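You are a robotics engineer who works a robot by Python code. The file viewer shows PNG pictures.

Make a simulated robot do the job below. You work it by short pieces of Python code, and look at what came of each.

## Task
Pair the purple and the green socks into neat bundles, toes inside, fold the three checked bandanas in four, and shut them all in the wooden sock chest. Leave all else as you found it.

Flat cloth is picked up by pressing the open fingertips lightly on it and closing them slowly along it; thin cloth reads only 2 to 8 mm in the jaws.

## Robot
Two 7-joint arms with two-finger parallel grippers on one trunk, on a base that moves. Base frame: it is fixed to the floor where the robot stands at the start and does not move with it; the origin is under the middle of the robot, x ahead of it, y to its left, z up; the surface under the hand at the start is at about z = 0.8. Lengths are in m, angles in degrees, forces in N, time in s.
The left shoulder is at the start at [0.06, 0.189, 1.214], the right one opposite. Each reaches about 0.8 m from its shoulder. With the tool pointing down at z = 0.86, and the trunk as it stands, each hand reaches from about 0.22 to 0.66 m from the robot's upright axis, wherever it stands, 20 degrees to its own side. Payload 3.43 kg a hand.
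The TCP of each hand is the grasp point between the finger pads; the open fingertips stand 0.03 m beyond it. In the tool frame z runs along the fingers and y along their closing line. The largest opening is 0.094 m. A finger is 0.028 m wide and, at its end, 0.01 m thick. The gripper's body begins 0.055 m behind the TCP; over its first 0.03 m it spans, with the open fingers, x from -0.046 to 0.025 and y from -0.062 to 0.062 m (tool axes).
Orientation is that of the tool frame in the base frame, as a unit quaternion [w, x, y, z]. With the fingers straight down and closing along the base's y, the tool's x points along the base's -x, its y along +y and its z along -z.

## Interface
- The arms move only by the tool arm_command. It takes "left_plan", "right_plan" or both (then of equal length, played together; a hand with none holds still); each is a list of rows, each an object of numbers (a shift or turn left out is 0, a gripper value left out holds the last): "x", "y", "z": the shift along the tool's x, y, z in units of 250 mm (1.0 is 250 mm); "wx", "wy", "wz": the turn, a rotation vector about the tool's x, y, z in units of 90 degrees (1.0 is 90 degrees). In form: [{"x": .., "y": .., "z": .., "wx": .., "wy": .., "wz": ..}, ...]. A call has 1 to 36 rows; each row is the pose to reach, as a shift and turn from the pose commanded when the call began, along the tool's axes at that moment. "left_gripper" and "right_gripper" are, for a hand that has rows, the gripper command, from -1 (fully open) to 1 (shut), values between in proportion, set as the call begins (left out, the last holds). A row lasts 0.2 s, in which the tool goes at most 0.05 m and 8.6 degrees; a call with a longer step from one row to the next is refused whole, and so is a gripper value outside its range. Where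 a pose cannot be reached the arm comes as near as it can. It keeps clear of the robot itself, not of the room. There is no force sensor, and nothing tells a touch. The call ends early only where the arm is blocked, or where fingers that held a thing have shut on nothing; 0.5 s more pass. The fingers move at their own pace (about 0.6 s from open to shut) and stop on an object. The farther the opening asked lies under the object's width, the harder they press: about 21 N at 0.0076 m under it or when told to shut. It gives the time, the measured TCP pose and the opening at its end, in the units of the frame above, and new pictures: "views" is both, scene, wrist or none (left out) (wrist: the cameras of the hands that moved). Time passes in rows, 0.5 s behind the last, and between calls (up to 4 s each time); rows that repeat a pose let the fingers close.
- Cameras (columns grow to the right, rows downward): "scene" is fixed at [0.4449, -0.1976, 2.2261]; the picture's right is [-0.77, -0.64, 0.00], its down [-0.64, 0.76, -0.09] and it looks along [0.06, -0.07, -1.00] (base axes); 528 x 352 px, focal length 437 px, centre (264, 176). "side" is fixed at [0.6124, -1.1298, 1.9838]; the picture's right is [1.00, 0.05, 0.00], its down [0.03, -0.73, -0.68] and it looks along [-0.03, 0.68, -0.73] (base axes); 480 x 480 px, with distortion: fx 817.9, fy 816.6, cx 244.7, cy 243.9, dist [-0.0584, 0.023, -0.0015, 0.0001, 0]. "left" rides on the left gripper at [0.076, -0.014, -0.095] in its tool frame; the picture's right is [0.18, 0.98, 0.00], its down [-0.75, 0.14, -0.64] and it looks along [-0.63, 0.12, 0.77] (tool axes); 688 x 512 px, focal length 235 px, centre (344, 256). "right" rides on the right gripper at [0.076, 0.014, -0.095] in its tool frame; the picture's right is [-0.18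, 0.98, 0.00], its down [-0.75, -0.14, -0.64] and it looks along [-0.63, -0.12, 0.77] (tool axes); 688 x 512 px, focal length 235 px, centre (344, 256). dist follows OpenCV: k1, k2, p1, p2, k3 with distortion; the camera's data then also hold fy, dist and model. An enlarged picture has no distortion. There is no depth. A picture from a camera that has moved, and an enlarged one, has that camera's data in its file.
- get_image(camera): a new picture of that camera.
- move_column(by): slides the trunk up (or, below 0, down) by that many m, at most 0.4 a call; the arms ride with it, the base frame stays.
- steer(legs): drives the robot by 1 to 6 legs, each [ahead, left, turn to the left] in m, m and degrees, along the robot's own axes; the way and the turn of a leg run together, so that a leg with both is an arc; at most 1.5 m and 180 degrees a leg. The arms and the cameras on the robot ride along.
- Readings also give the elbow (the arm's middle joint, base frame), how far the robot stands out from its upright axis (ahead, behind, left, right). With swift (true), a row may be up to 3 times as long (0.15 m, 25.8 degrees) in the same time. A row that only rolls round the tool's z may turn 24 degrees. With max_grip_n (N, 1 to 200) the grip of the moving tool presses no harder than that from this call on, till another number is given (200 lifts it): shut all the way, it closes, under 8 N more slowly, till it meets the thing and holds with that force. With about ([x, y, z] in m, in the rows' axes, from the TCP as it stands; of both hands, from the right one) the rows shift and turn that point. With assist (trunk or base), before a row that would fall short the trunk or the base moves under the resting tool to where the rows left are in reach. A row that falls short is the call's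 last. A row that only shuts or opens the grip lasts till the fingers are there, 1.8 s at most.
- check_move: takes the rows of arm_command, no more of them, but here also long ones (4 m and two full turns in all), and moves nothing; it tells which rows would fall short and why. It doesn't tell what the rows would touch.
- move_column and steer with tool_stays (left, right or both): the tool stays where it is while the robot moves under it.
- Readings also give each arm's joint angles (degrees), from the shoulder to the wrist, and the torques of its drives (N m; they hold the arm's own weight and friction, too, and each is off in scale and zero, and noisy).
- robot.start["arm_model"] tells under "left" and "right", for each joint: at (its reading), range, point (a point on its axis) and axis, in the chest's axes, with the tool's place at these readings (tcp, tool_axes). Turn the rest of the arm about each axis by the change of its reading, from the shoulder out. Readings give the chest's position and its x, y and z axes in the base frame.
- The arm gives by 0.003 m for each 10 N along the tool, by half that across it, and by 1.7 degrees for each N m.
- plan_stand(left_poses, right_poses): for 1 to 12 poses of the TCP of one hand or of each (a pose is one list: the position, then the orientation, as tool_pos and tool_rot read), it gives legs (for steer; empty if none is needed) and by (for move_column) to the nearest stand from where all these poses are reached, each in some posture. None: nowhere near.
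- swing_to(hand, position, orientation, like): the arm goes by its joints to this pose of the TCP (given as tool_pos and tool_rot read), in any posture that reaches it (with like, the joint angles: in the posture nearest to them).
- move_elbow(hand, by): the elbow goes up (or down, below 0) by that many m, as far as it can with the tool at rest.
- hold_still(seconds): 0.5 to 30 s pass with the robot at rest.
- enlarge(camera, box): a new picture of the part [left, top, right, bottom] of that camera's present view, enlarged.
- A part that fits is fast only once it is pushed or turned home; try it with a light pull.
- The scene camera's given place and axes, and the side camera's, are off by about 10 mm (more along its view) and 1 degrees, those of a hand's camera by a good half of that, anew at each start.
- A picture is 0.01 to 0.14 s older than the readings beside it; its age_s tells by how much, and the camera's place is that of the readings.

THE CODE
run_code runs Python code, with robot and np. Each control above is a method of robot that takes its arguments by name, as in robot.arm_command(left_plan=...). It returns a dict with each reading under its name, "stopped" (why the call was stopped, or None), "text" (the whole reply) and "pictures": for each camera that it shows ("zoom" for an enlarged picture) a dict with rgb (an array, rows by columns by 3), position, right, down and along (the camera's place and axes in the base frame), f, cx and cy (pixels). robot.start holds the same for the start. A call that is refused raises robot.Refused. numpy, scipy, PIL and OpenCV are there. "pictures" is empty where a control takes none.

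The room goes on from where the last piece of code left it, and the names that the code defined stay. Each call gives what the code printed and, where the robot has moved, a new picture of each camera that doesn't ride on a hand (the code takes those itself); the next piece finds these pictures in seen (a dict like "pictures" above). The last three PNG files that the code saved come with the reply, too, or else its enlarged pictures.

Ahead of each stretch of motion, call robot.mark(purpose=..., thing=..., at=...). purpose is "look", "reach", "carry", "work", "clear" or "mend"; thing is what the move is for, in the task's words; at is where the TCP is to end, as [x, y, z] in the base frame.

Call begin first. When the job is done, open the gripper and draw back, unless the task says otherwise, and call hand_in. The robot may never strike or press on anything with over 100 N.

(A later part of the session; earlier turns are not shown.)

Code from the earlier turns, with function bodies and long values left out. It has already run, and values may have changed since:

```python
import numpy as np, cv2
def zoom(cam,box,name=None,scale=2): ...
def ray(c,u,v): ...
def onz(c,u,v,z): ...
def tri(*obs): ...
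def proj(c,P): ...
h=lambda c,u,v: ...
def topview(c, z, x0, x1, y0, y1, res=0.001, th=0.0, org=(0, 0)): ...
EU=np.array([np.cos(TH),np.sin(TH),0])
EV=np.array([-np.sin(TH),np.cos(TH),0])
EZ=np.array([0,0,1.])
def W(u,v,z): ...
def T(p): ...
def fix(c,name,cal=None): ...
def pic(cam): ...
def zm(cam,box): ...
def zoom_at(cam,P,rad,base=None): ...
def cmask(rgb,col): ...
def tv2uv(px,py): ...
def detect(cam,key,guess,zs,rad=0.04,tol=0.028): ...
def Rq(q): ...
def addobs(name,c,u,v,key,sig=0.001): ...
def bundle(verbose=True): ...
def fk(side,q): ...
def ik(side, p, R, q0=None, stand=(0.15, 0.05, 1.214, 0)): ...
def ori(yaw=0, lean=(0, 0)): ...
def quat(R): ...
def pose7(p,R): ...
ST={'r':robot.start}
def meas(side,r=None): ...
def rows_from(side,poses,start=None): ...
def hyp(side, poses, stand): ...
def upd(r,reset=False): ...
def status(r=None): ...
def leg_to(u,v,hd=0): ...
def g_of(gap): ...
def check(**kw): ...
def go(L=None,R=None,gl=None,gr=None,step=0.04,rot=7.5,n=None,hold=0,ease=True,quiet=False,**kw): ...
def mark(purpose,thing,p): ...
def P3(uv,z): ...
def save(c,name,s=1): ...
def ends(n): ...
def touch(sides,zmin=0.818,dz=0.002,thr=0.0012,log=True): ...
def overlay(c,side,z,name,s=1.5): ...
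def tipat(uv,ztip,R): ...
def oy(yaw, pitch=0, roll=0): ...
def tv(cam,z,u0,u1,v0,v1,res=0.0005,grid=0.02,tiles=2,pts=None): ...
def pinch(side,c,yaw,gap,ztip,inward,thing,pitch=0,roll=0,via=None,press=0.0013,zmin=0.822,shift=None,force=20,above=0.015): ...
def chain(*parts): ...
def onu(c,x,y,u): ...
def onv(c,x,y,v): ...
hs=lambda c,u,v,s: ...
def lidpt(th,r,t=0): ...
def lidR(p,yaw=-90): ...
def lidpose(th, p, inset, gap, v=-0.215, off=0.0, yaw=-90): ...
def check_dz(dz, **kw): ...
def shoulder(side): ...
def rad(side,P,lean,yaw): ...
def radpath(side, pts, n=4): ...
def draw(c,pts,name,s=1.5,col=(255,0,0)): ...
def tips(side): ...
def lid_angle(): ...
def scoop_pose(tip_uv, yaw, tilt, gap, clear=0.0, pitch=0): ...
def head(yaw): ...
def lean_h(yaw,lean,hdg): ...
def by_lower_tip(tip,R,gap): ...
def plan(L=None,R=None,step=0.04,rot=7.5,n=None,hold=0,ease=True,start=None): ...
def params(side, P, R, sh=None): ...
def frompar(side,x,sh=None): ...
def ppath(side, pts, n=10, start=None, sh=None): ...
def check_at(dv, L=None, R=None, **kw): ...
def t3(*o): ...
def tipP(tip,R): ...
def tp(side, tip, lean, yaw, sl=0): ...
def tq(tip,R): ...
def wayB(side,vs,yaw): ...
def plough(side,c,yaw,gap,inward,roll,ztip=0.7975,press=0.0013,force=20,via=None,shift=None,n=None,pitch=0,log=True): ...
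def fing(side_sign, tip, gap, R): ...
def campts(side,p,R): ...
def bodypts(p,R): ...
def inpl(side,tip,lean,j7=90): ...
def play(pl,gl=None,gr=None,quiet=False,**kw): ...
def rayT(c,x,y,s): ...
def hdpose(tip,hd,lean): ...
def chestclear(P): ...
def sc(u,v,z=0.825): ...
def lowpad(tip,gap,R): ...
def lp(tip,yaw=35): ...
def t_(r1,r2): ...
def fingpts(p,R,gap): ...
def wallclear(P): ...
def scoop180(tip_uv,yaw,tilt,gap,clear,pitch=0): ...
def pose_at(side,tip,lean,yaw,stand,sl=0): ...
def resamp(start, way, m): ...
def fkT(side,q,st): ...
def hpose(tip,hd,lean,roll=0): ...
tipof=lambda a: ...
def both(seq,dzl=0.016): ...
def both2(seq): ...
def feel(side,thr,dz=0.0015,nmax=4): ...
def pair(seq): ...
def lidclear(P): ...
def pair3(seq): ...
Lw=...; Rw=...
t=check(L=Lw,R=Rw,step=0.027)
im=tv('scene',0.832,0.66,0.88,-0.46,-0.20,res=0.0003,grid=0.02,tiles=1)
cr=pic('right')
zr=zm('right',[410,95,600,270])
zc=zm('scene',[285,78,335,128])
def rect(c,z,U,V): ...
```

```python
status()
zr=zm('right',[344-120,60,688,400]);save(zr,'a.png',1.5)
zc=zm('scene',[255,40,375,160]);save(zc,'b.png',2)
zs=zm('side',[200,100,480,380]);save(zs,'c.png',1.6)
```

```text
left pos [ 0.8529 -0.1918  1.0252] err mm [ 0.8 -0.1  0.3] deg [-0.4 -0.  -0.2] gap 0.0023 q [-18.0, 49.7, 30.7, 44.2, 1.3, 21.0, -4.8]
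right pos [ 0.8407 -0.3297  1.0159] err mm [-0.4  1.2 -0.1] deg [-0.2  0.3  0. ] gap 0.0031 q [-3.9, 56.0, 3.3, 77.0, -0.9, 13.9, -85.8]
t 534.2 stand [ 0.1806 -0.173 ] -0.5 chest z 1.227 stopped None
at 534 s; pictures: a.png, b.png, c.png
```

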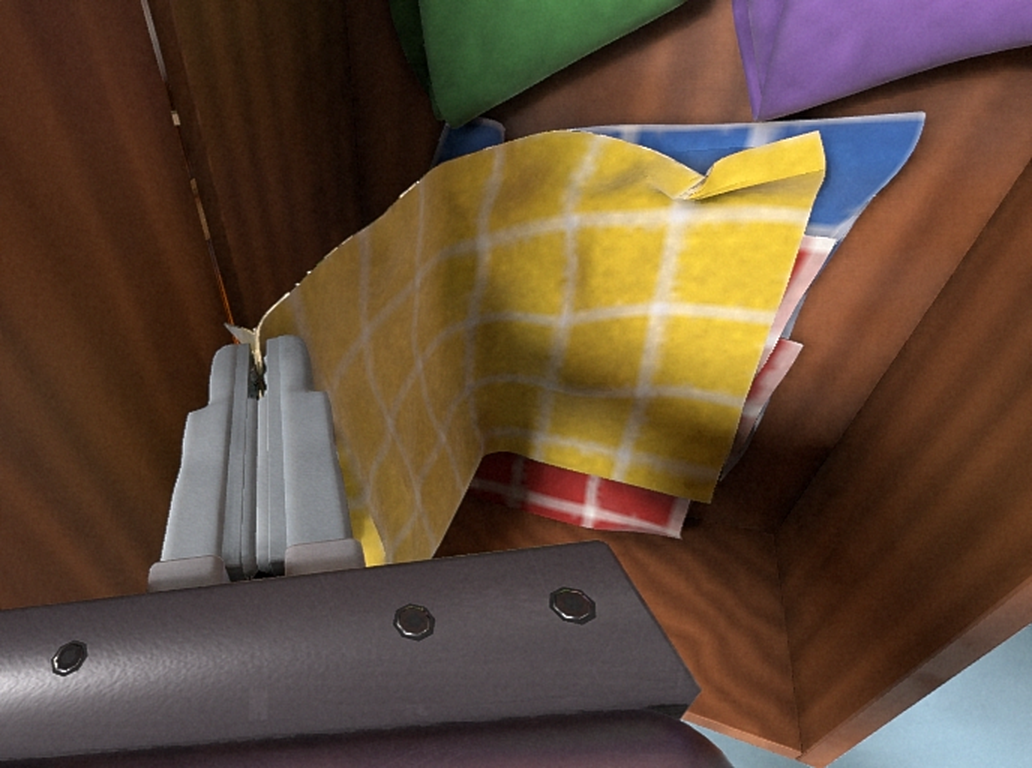

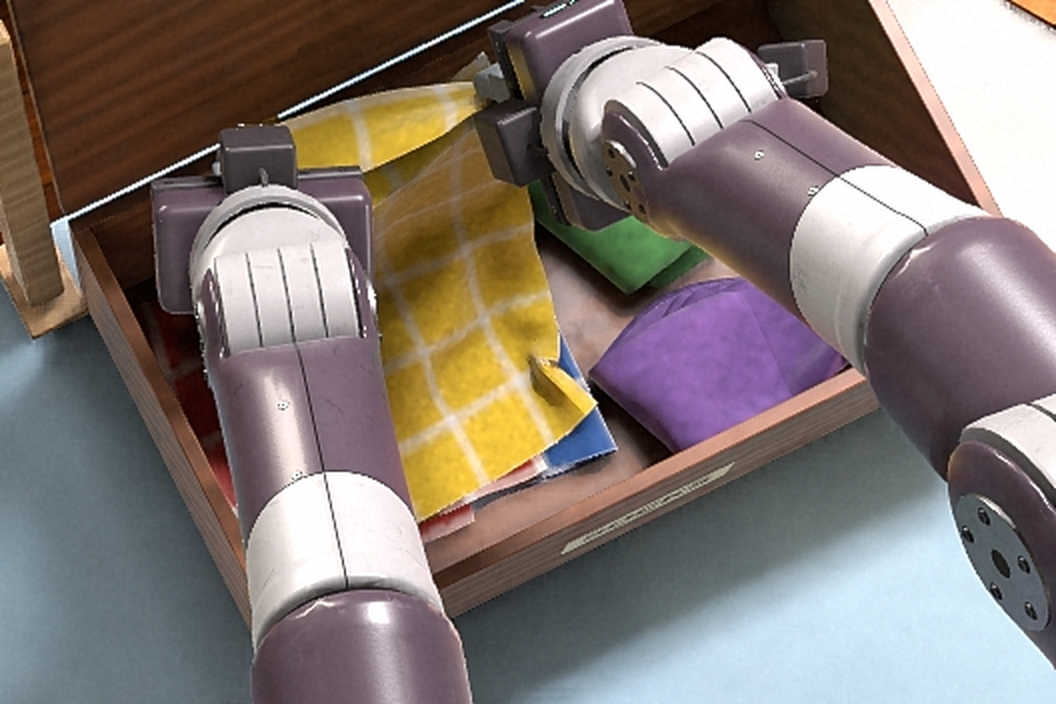

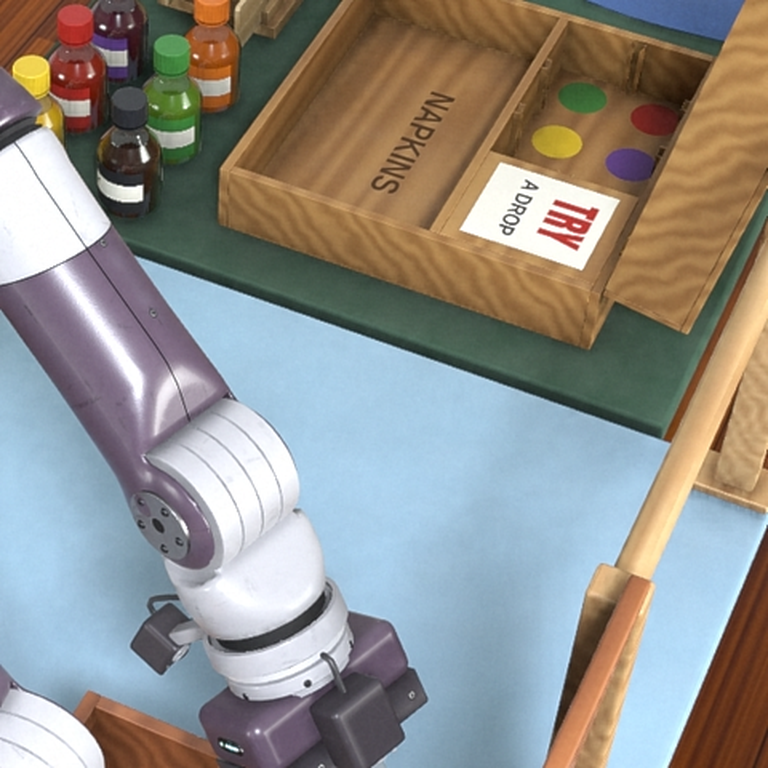

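```python
zr=zm('right',[410,95,600,270]);save(zr,'a.png',1.7)
zc=zm('scene',[285,78,335,128]);save(zc,'b.png',2.2)
zl=pic('left');save(zl,'c.png',1.5)
for a,b in [((465,308),(540,252)),((448,528),(383,345)),((700,292),(633,415)),((657,505),(455,522)),((268,357),(492,72)),((245,530),(298,160))]:
    print(t3(hs(zr,*a,1.7),hs(zc,*b,2.2)))
```

```text
(array([ 0.795 , -0.309 ,  0.8256]), array([0.9, 0.9]))
(array([ 0.7895, -0.2679,  0.8388]), array([1.5, 1.5]))
(array([ 0.7566, -0.3108,  0.8224]), array([1.8, 1.8]))
(array([ 0.7529, -0.2672,  0.8221]), array([1.8, 1.8]))
(array([ 0.8263, -0.3111,  0.8547]), array([0.5, 0.5]))
(array([ 0.8296, -0.2684,  0.8474]), array([0.8, 0.8]))
at 534 s; pictures: a.png, b.png, c.png
```

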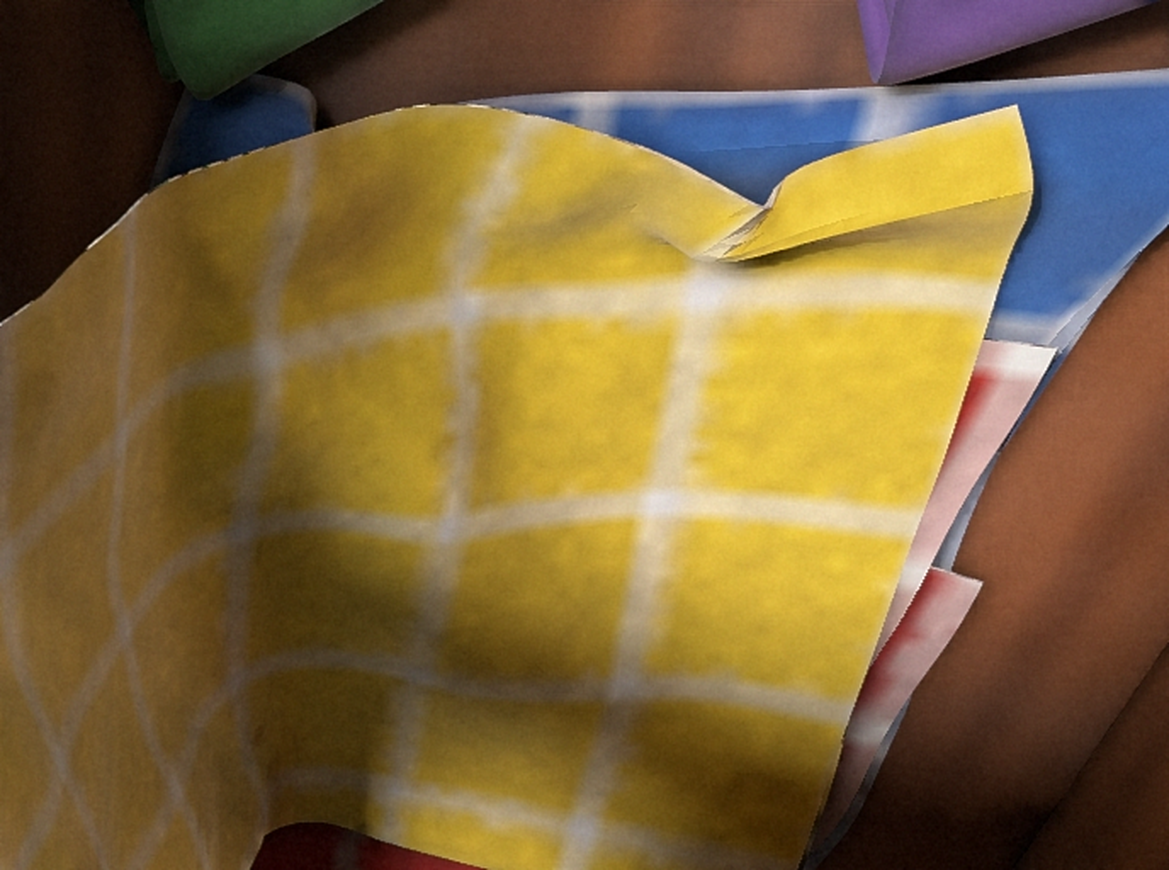

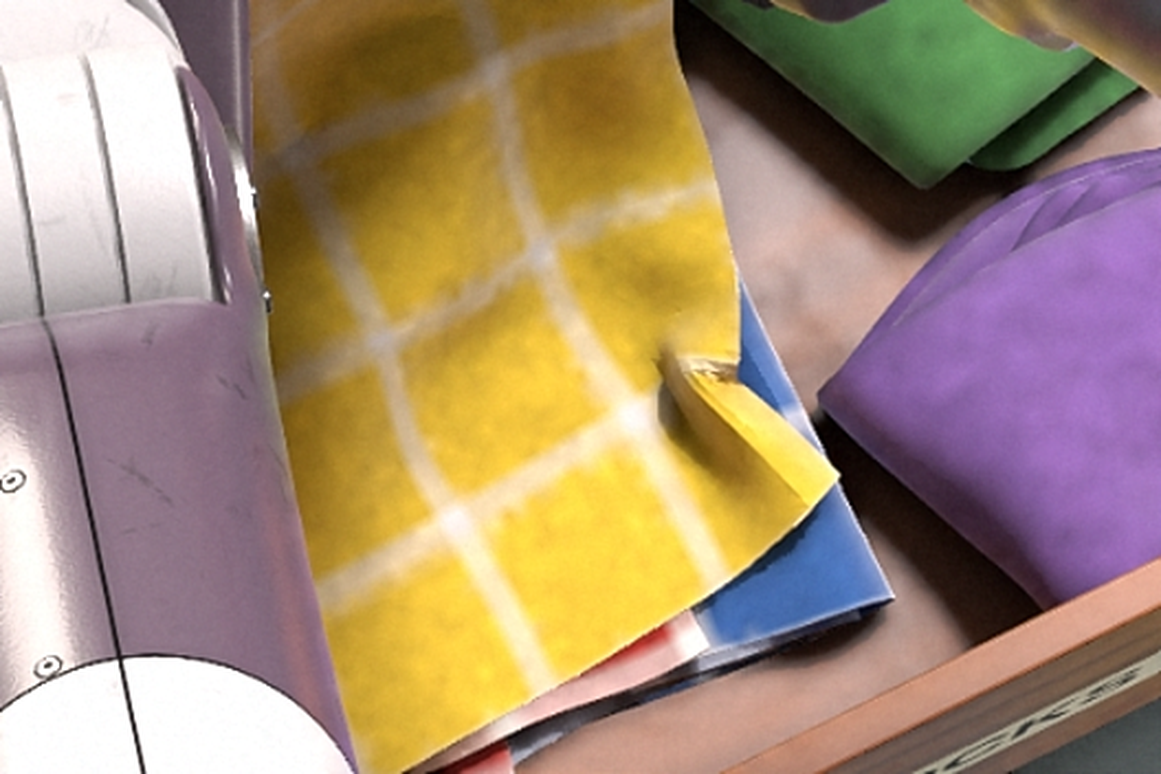

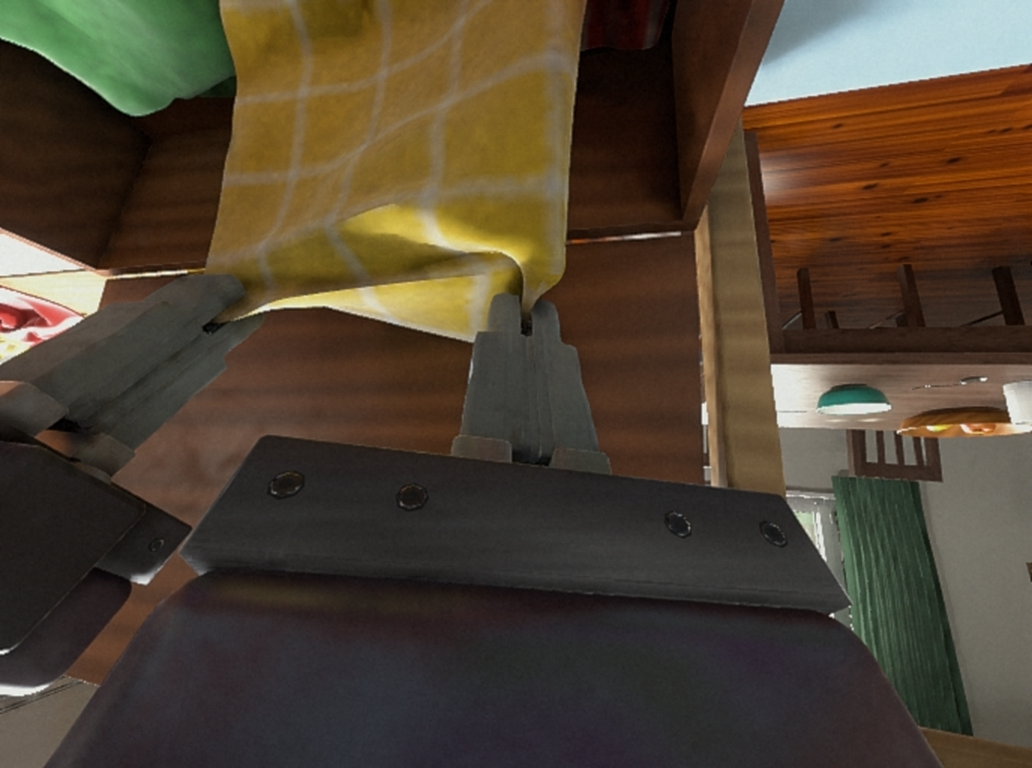

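```python
z1=zm('right',[430,125,520,190]);save(z1,'a.png',2)
z2=zm('right',[440,170,640,340]);save(z2,'b.png',1.6)
z3=zm('scene',[296,68,330,112]);save(z3,'c.png',2.2)
print(T(z1['position']),T(z3['position']))
```

```text
[ 0.7807 -0.4135  1.0924] [0.4893 0.0011 2.2061]
at 534 s; pictures: a.png, b.png, c.png
```

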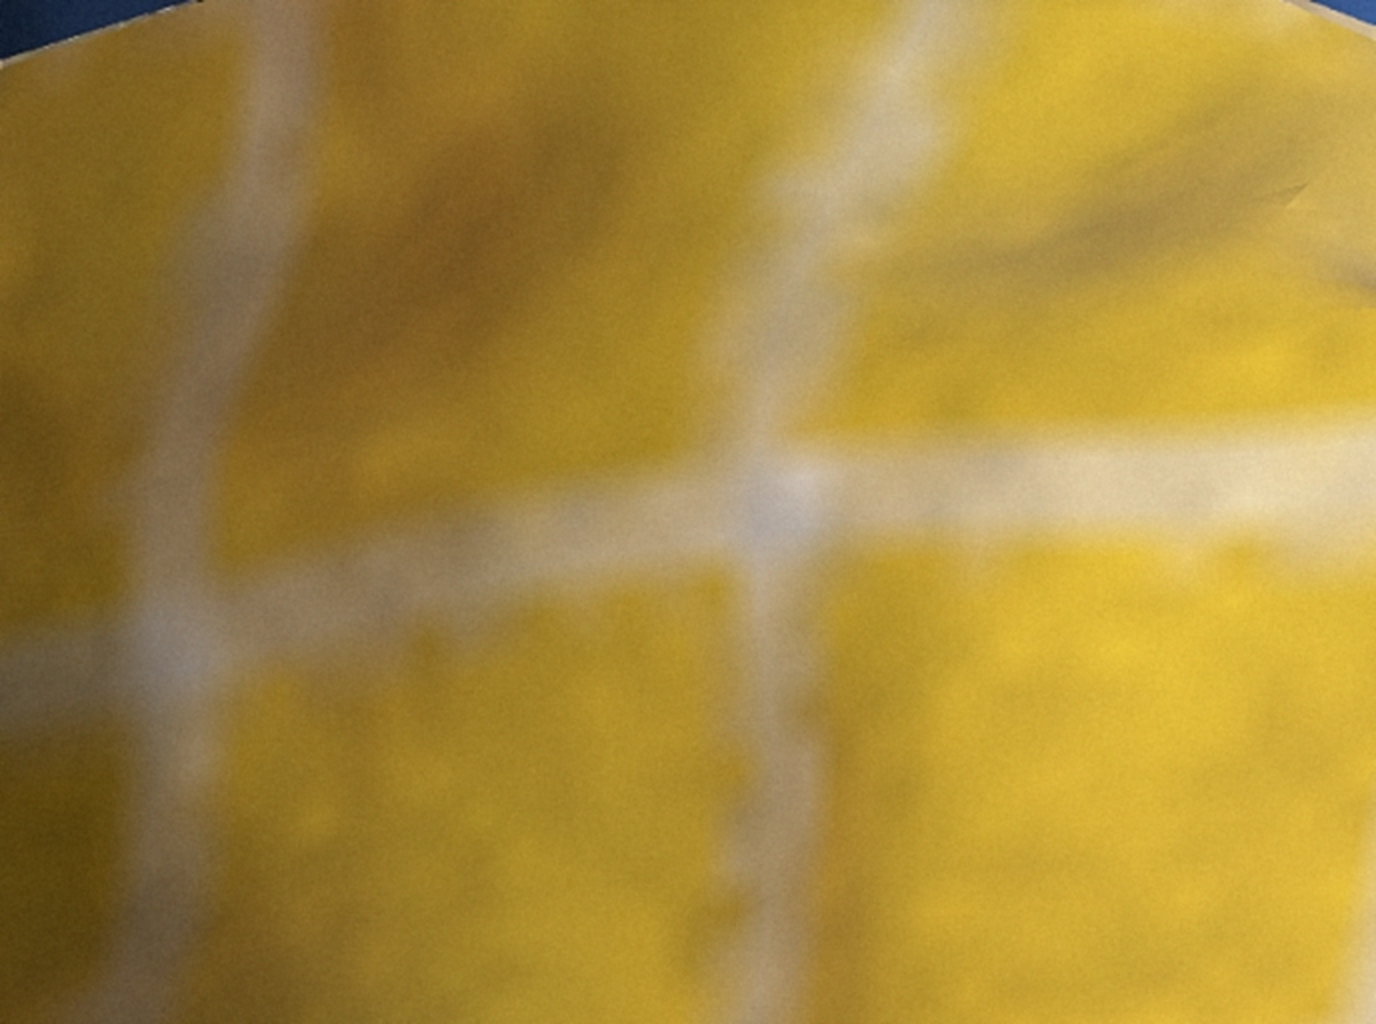

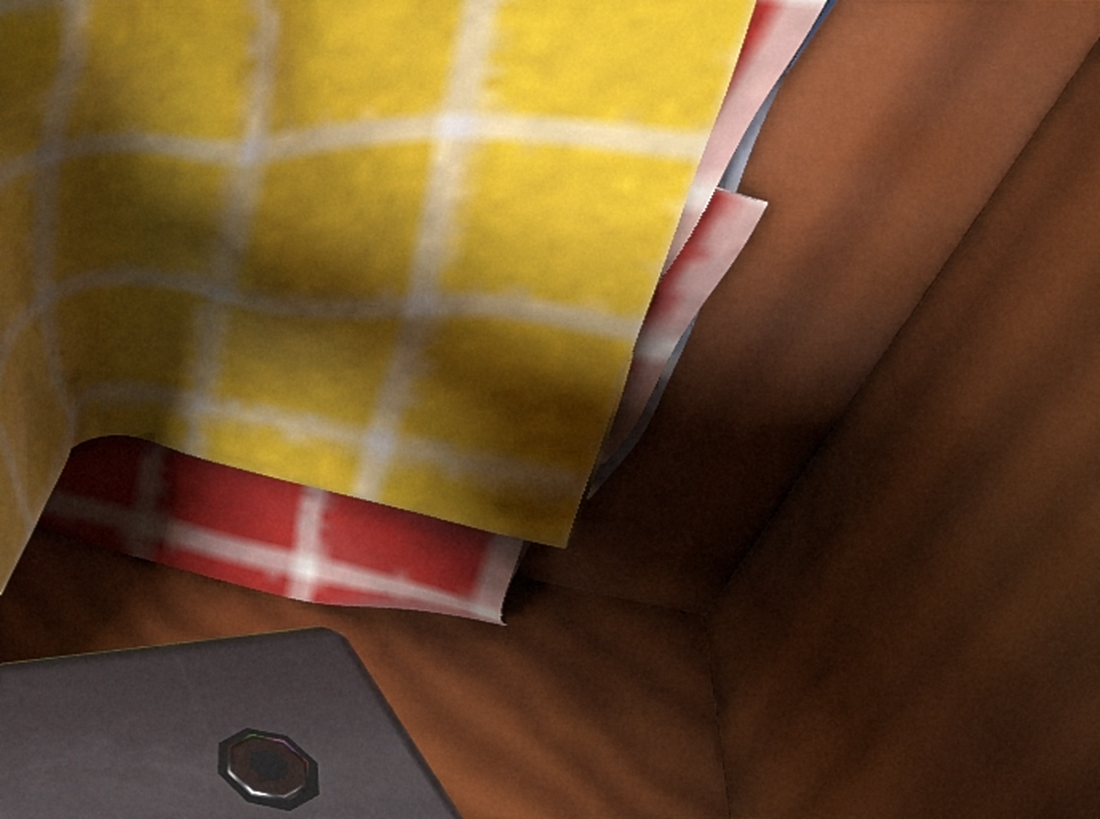

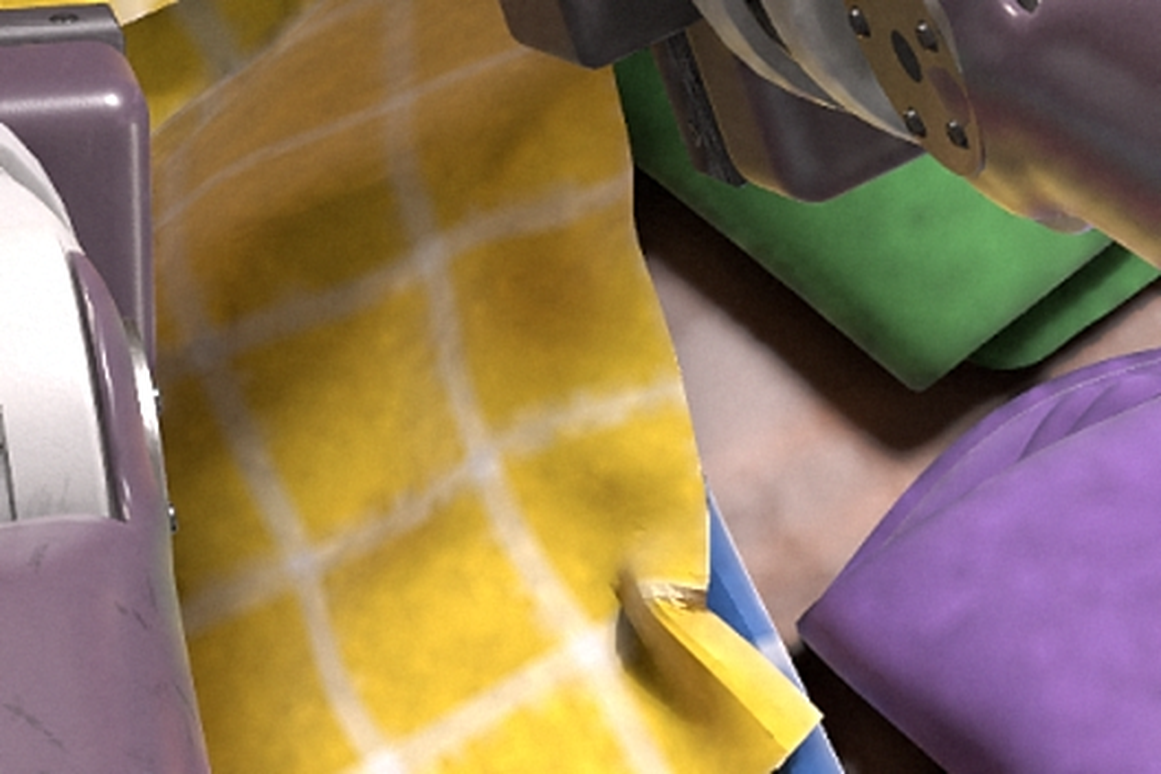

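```python
for ll,lr,yr in [(30,25,95),(28,18,100),(25,12,105),(25,5,105)]:
    Lw,Rw=pair([((0.83,1.055,32,-22),(0.82,1.04,(30+lr)/2,(90+yr)/2)),((0.78,1.09,ll,-22),(0.775,1.075,lr,yr))])
    print(ll,lr,yr);check(L=Lw,R=Rw)
    print(ik('right',*Rw[-1],np.array(ST['r']['right_joint angles']),stand=(0.1806,-0.173,1.227,0)))
    print('cam',Rw[-1][0]+Rw[-1][1]@np.array([0.076,0.014,-0.095]))
```

```text
30 25 95
4 rows: every row is in reach
(array([ -3.7593,  39.3071,  -2.1673,  98.3994,   0.753 ,  19.5436,
       -91.893 ]), np.float64(5.277458799704347e-08))
cam [ 0.7162 -0.4058  1.1828]
28 18 100
4 rows: every row is in reach
(array([ -3.7879,  42.0025,  -1.8341,  89.6945,   0.3504,  32.2185,
       -96.48  ]), np.float64(4.097229946203574e-08))
cam [ 0.7362 -0.4051  1.1919]
25 12 105
5 rows: every row is in reach
(array([  -3.811 ,   47.7715,   -6.8791,   84.2896,    0.1975,   42.8988,
       -101.3227]), np.float64(5.993385581054097e-08))
cam [ 0.7552 -0.404   1.1974]
25 5 105
5 rows: every row is in reach
(array([  -3.8362,   54.631 ,  -12.3257,   77.9527,    0.0952,   54.    ,
       -101.2211]), np.float64(0.0031940674174273215))
cam [ 0.7703 -0.4028  1.1996]
at 534 s; pictures: scene, side
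```

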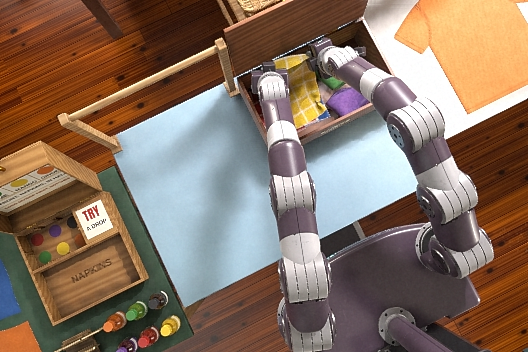

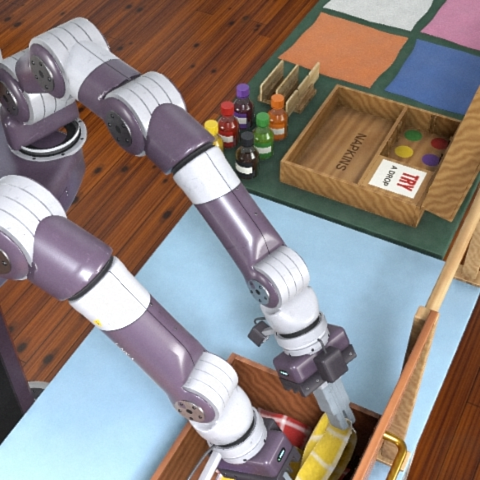

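```python
Lw,Rw=pair([((0.83,1.055,32,-22),(0.82,1.04,21,97)),((0.78,1.09,25,-22),(0.775,1.075,12,105))])
mark('mend','yellow checked bandana',Rw[-1][0])
r=go(L=Lw,R=Rw,step=0.025,rot=5)
status()
zr=zm('right',[250,60,600,350]);save(zr,'a.png',1.6)
zc=zm('scene',[265,55,345,135]);save(zc,'b.png',2)
```

```text
left pos [ 0.7689 -0.1873  1.1169] err mm [ 0.7  0.2 -0.3] deg [-0.6 -0.2 -0.1] gap 0.0025 q [-20.2, 25.9, 34.5, 61.7, 1.0, 32.3, -2.1]
right pos [ 0.7693 -0.3243  1.1042] err mm [ 0.5  1.2 -0.1] deg [ 0.3 -0.   0. ] gap 0.0032 q [-4.8, 44.0, -0.8, 81.8, 0.4, 42.8, -100.9]
t 535.9 stand [ 0.1806 -0.173 ] -0.5 chest z 1.227 stopped None
left pos [ 0.7689 -0.1873  1.1169] err mm [ 0.7  0.2 -0.3] deg [-0.6 -0.2 -0.1] gap 0.0025 q [-20.2, 25.9, 34.5, 61.7, 1.0, 32.3, -2.1]
right pos [ 0.7693 -0.3243  1.1042] err mm [ 0.5  1.2 -0.1] deg [ 0.3 -0.   0. ] gap 0.0032 q [-4.8, 44.0, -0.8, 81.8, 0.4, 42.8, -100.9]
t 535.9 stand [ 0.1806 -0.173 ] -0.5 chest z 1.227 stopped None
at 537 s; pictures: scene, side, a.png, b.png
```

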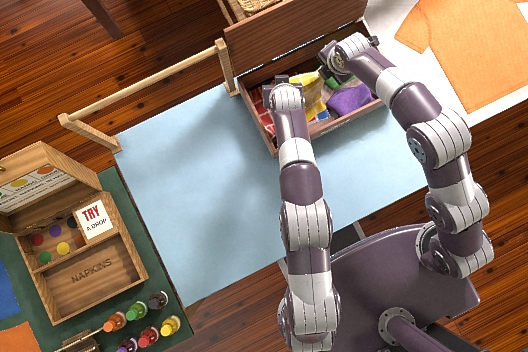

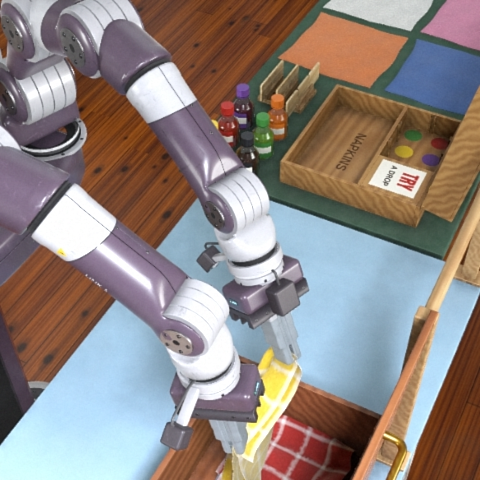

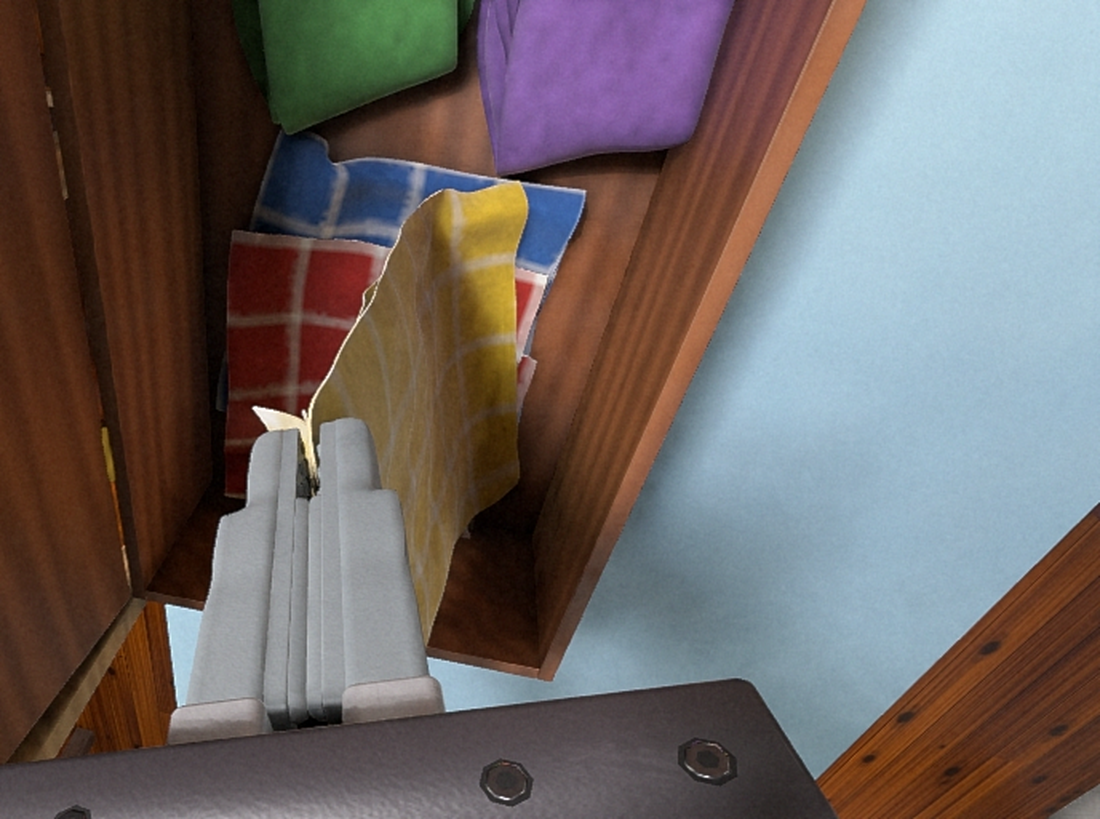

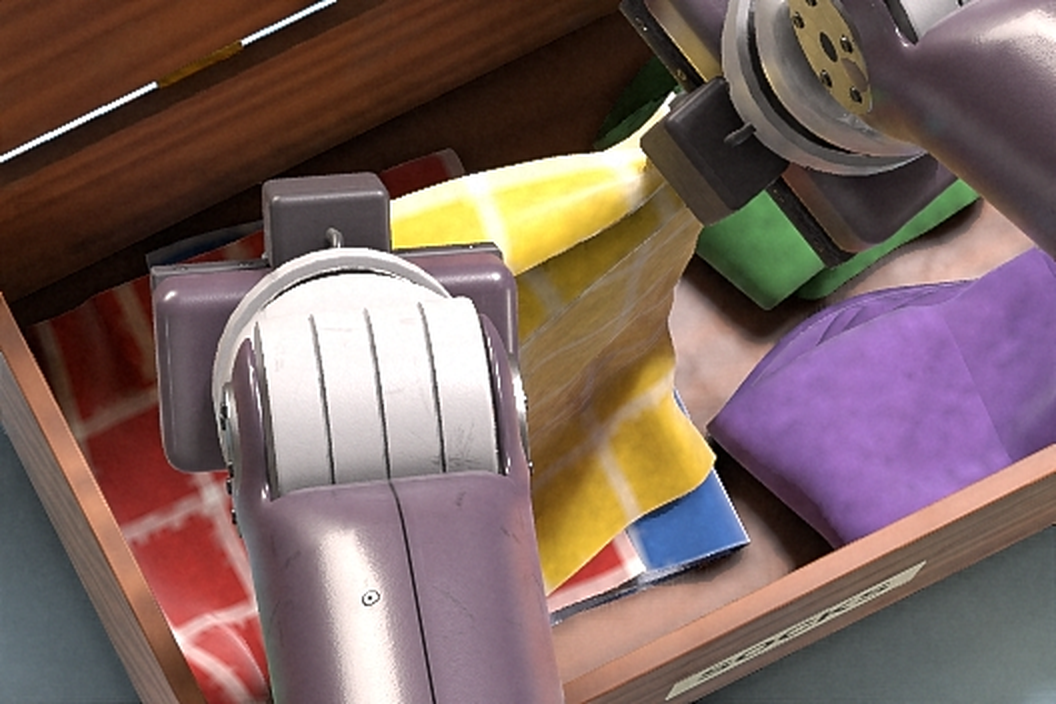

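```python
z1=zm('right',[335,105,440,220]);save(z1,'a.png',2)
z2=zm('side',[195,340,345,480]);save(z2,'b.png',2.2)
z3=pic('left');save(z3,'c.png',1.5)
```

```text
at 537 s; pictures: a.png, b.png, c.png
```

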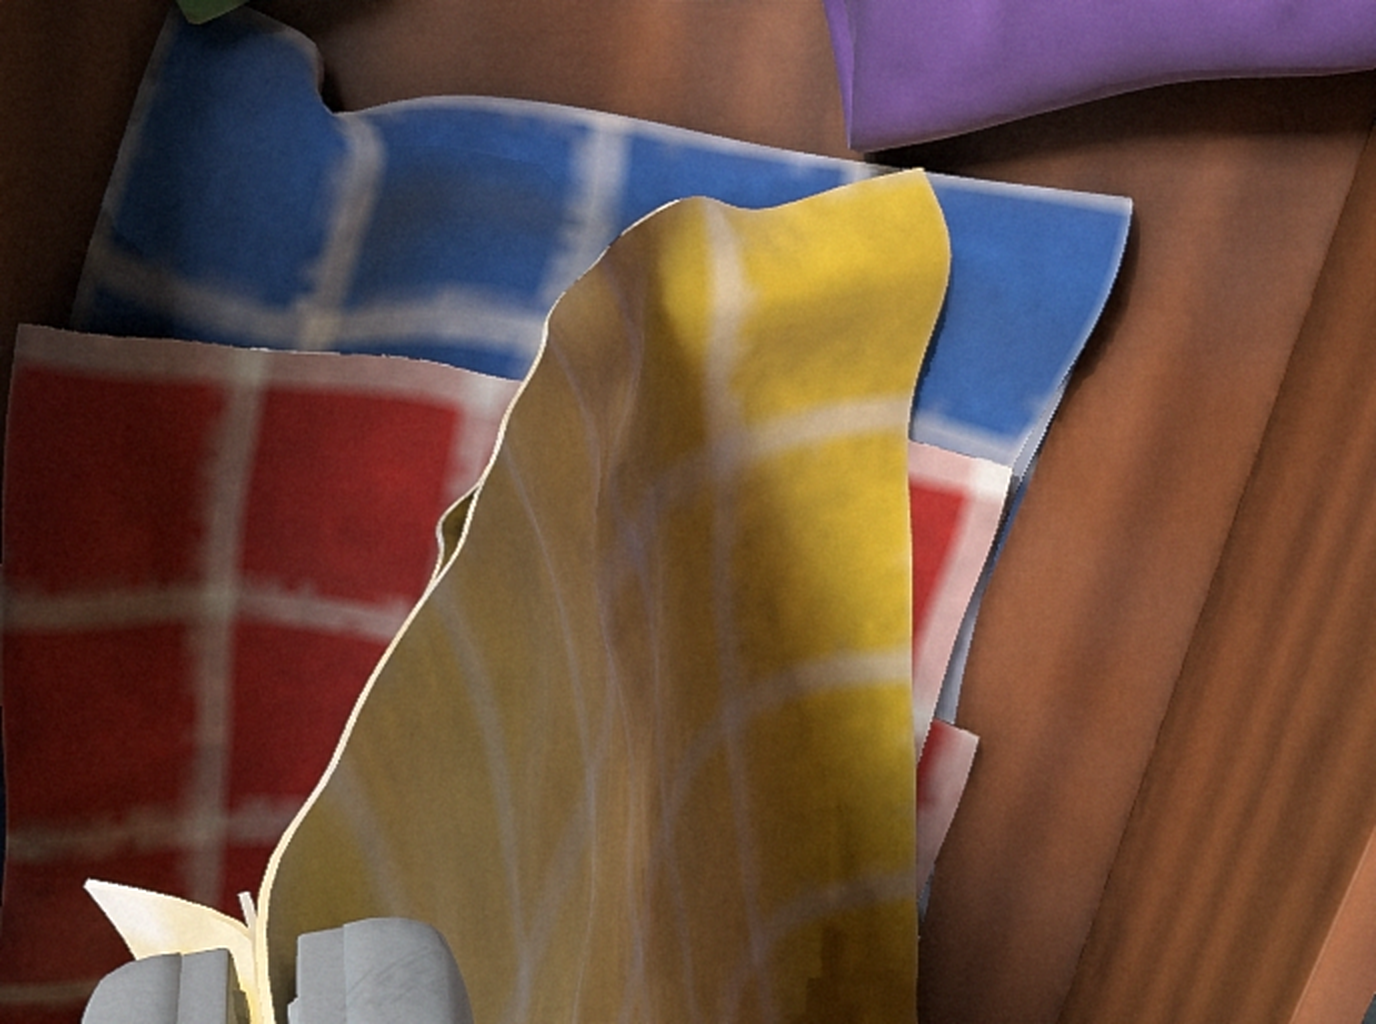

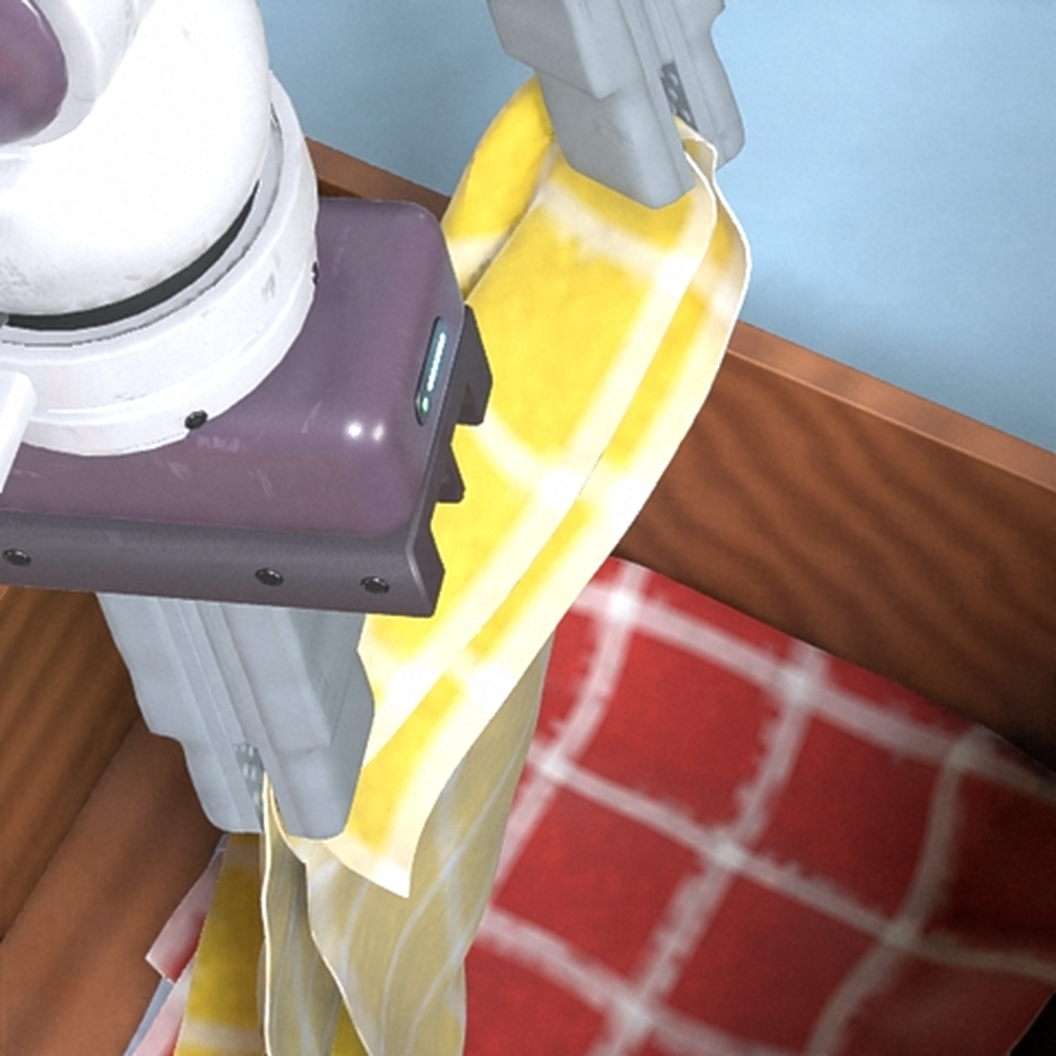

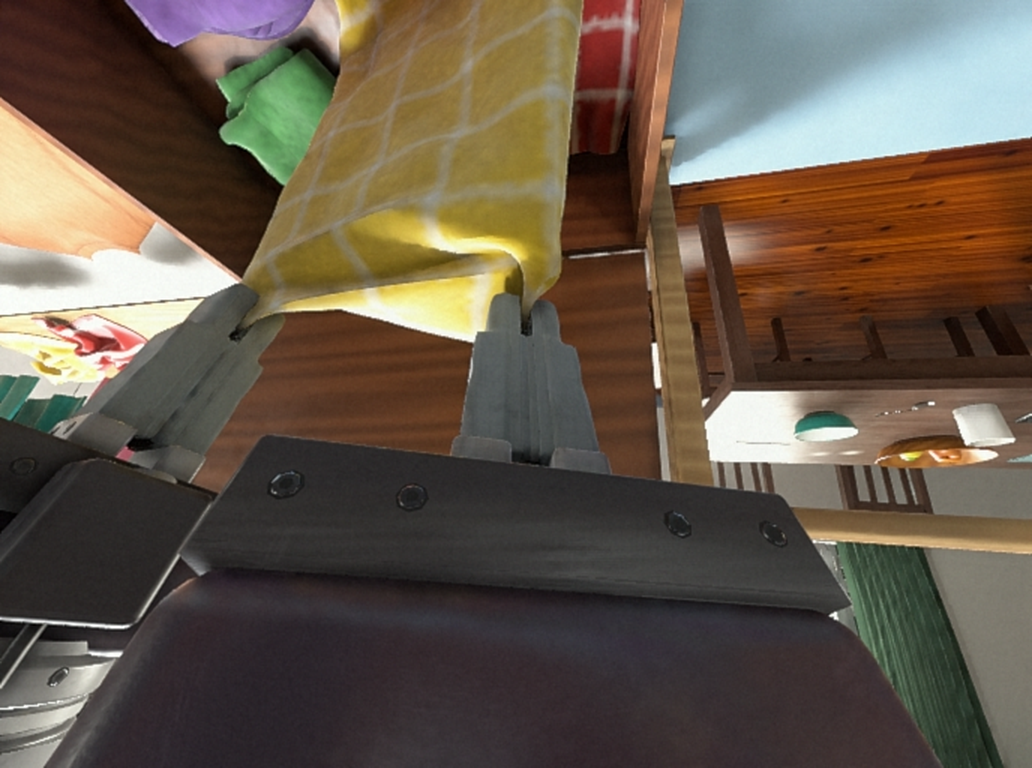

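```python
for (x,y) in [(230,600),(410,620),(520,380),(250,350),(210,830),(920,170),(910,440),(915,900)]:
    print((x,y),T(onz(*hs(z1,x,y,2),0.825)).round(3))
for ul,ur,ll,lr,yr in [(0.745,0.735,28,18,118),(0.74,0.73,28,16,122),(0.735,0.72,30,20,125)]:
    Lw,Rw=pair([((ul,1.095,ll,-22),(ur,1.08,lr,yr))])
    print(ll,lr,yr);check(L=Lw,R=Rw)
    print(ik('right',*Rw[-1],np.array(ST['r']['right_joint angles']),stand=(0.1806,-0.173,1.227,0))[0].round(1))
    print('cam',Rw[-1][0]+Rw[-1][1]@np.array([0.076,0.014,-0.095]))
```

```text
(230, 600) [ 0.838 -0.259  0.825]
(410, 620) [ 0.804 -0.26   0.825]
(520, 380) [ 0.789 -0.303  0.825]
(250, 350) [ 0.836 -0.302  0.825]
(210, 830) [ 0.84  -0.212  0.825]
(920, 170) [ 0.732 -0.341  0.825]
(910, 440) [ 0.724 -0.302  0.825]
(915, 900) [ 0.702 -0.221  0.825]
28 18 118
4 rows: every row is in reach
[  -4.1   30.7    7.8   95.7    0.4   27.8 -114.3]
cam [ 0.719  -0.4018  1.2042]
28 16 122
4 rows: every row is in reach
[  -4.1   30.2    9.2   93.9    0.4   30.8 -118.1]
cam [ 0.7232 -0.3997  1.2064]
30 20 125
4 rows: every row is in reach
[  -4.2   25.8   11.8   99.7    0.6   22.8 -121.3]
cam [ 0.7079 -0.399   1.2064]
at 537 s; pictures: scene, side
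```

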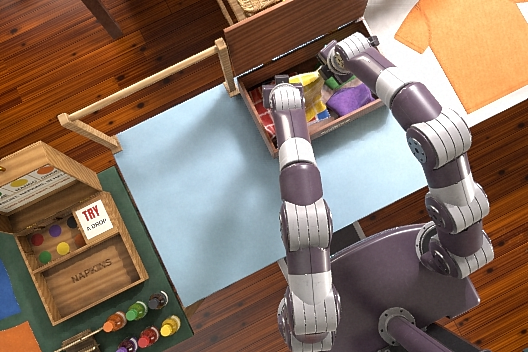

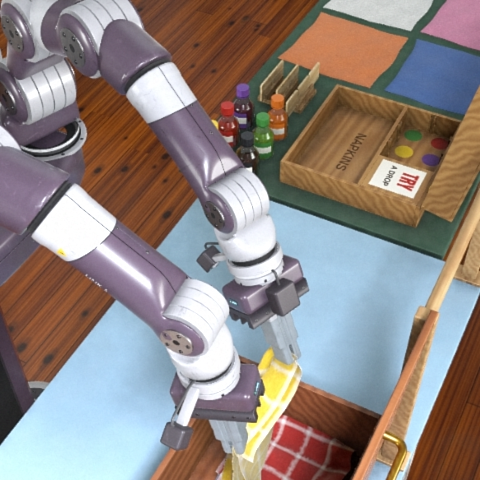

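```python
Lw,Rw=pair([((0.73,1.113,28,-22),(0.73,1.093,15,120))])
t=check(L=Lw,R=Rw)
if 'short' not in t:
    mark('mend','yellow checked bandana',Rw[-1][0])
    r=go(L=Lw,R=Rw,step=0.02,rot=4)
    z1=zm('right',[315,90,445,230]);save(z1,'a.png',1.8)
    z2=zm('side',[150,330,300,480]);save(z2,'b.png',2.0)
    zc=zm('scene',[265,65,345,135]);save(zc,'c.png',2)
```

```text
4 rows: every row is in reach
left pos [ 0.718  -0.1868  1.1387] err mm [ 1.  -0.2 -0.8] deg [-0.4 -0.   0. ] gap 0.0023 q [-22.2, 11.6, 40.3, 74.5, 0.9, 25.3, 0.1]
right pos [ 0.7225 -0.3242  1.122 ] err mm [0.3 1.5 0. ] deg [ 0.2  0.  -0.1] gap 0.0032 q [-5.3, 31.9, 2.8, 96.3, 0.0, 33.9, -115.0]
t 538.1 stand [ 0.1806 -0.173 ] -0.5 chest z 1.227 stopped None
at 539 s; pictures: scene, side, a.png, b.png, c.png
```

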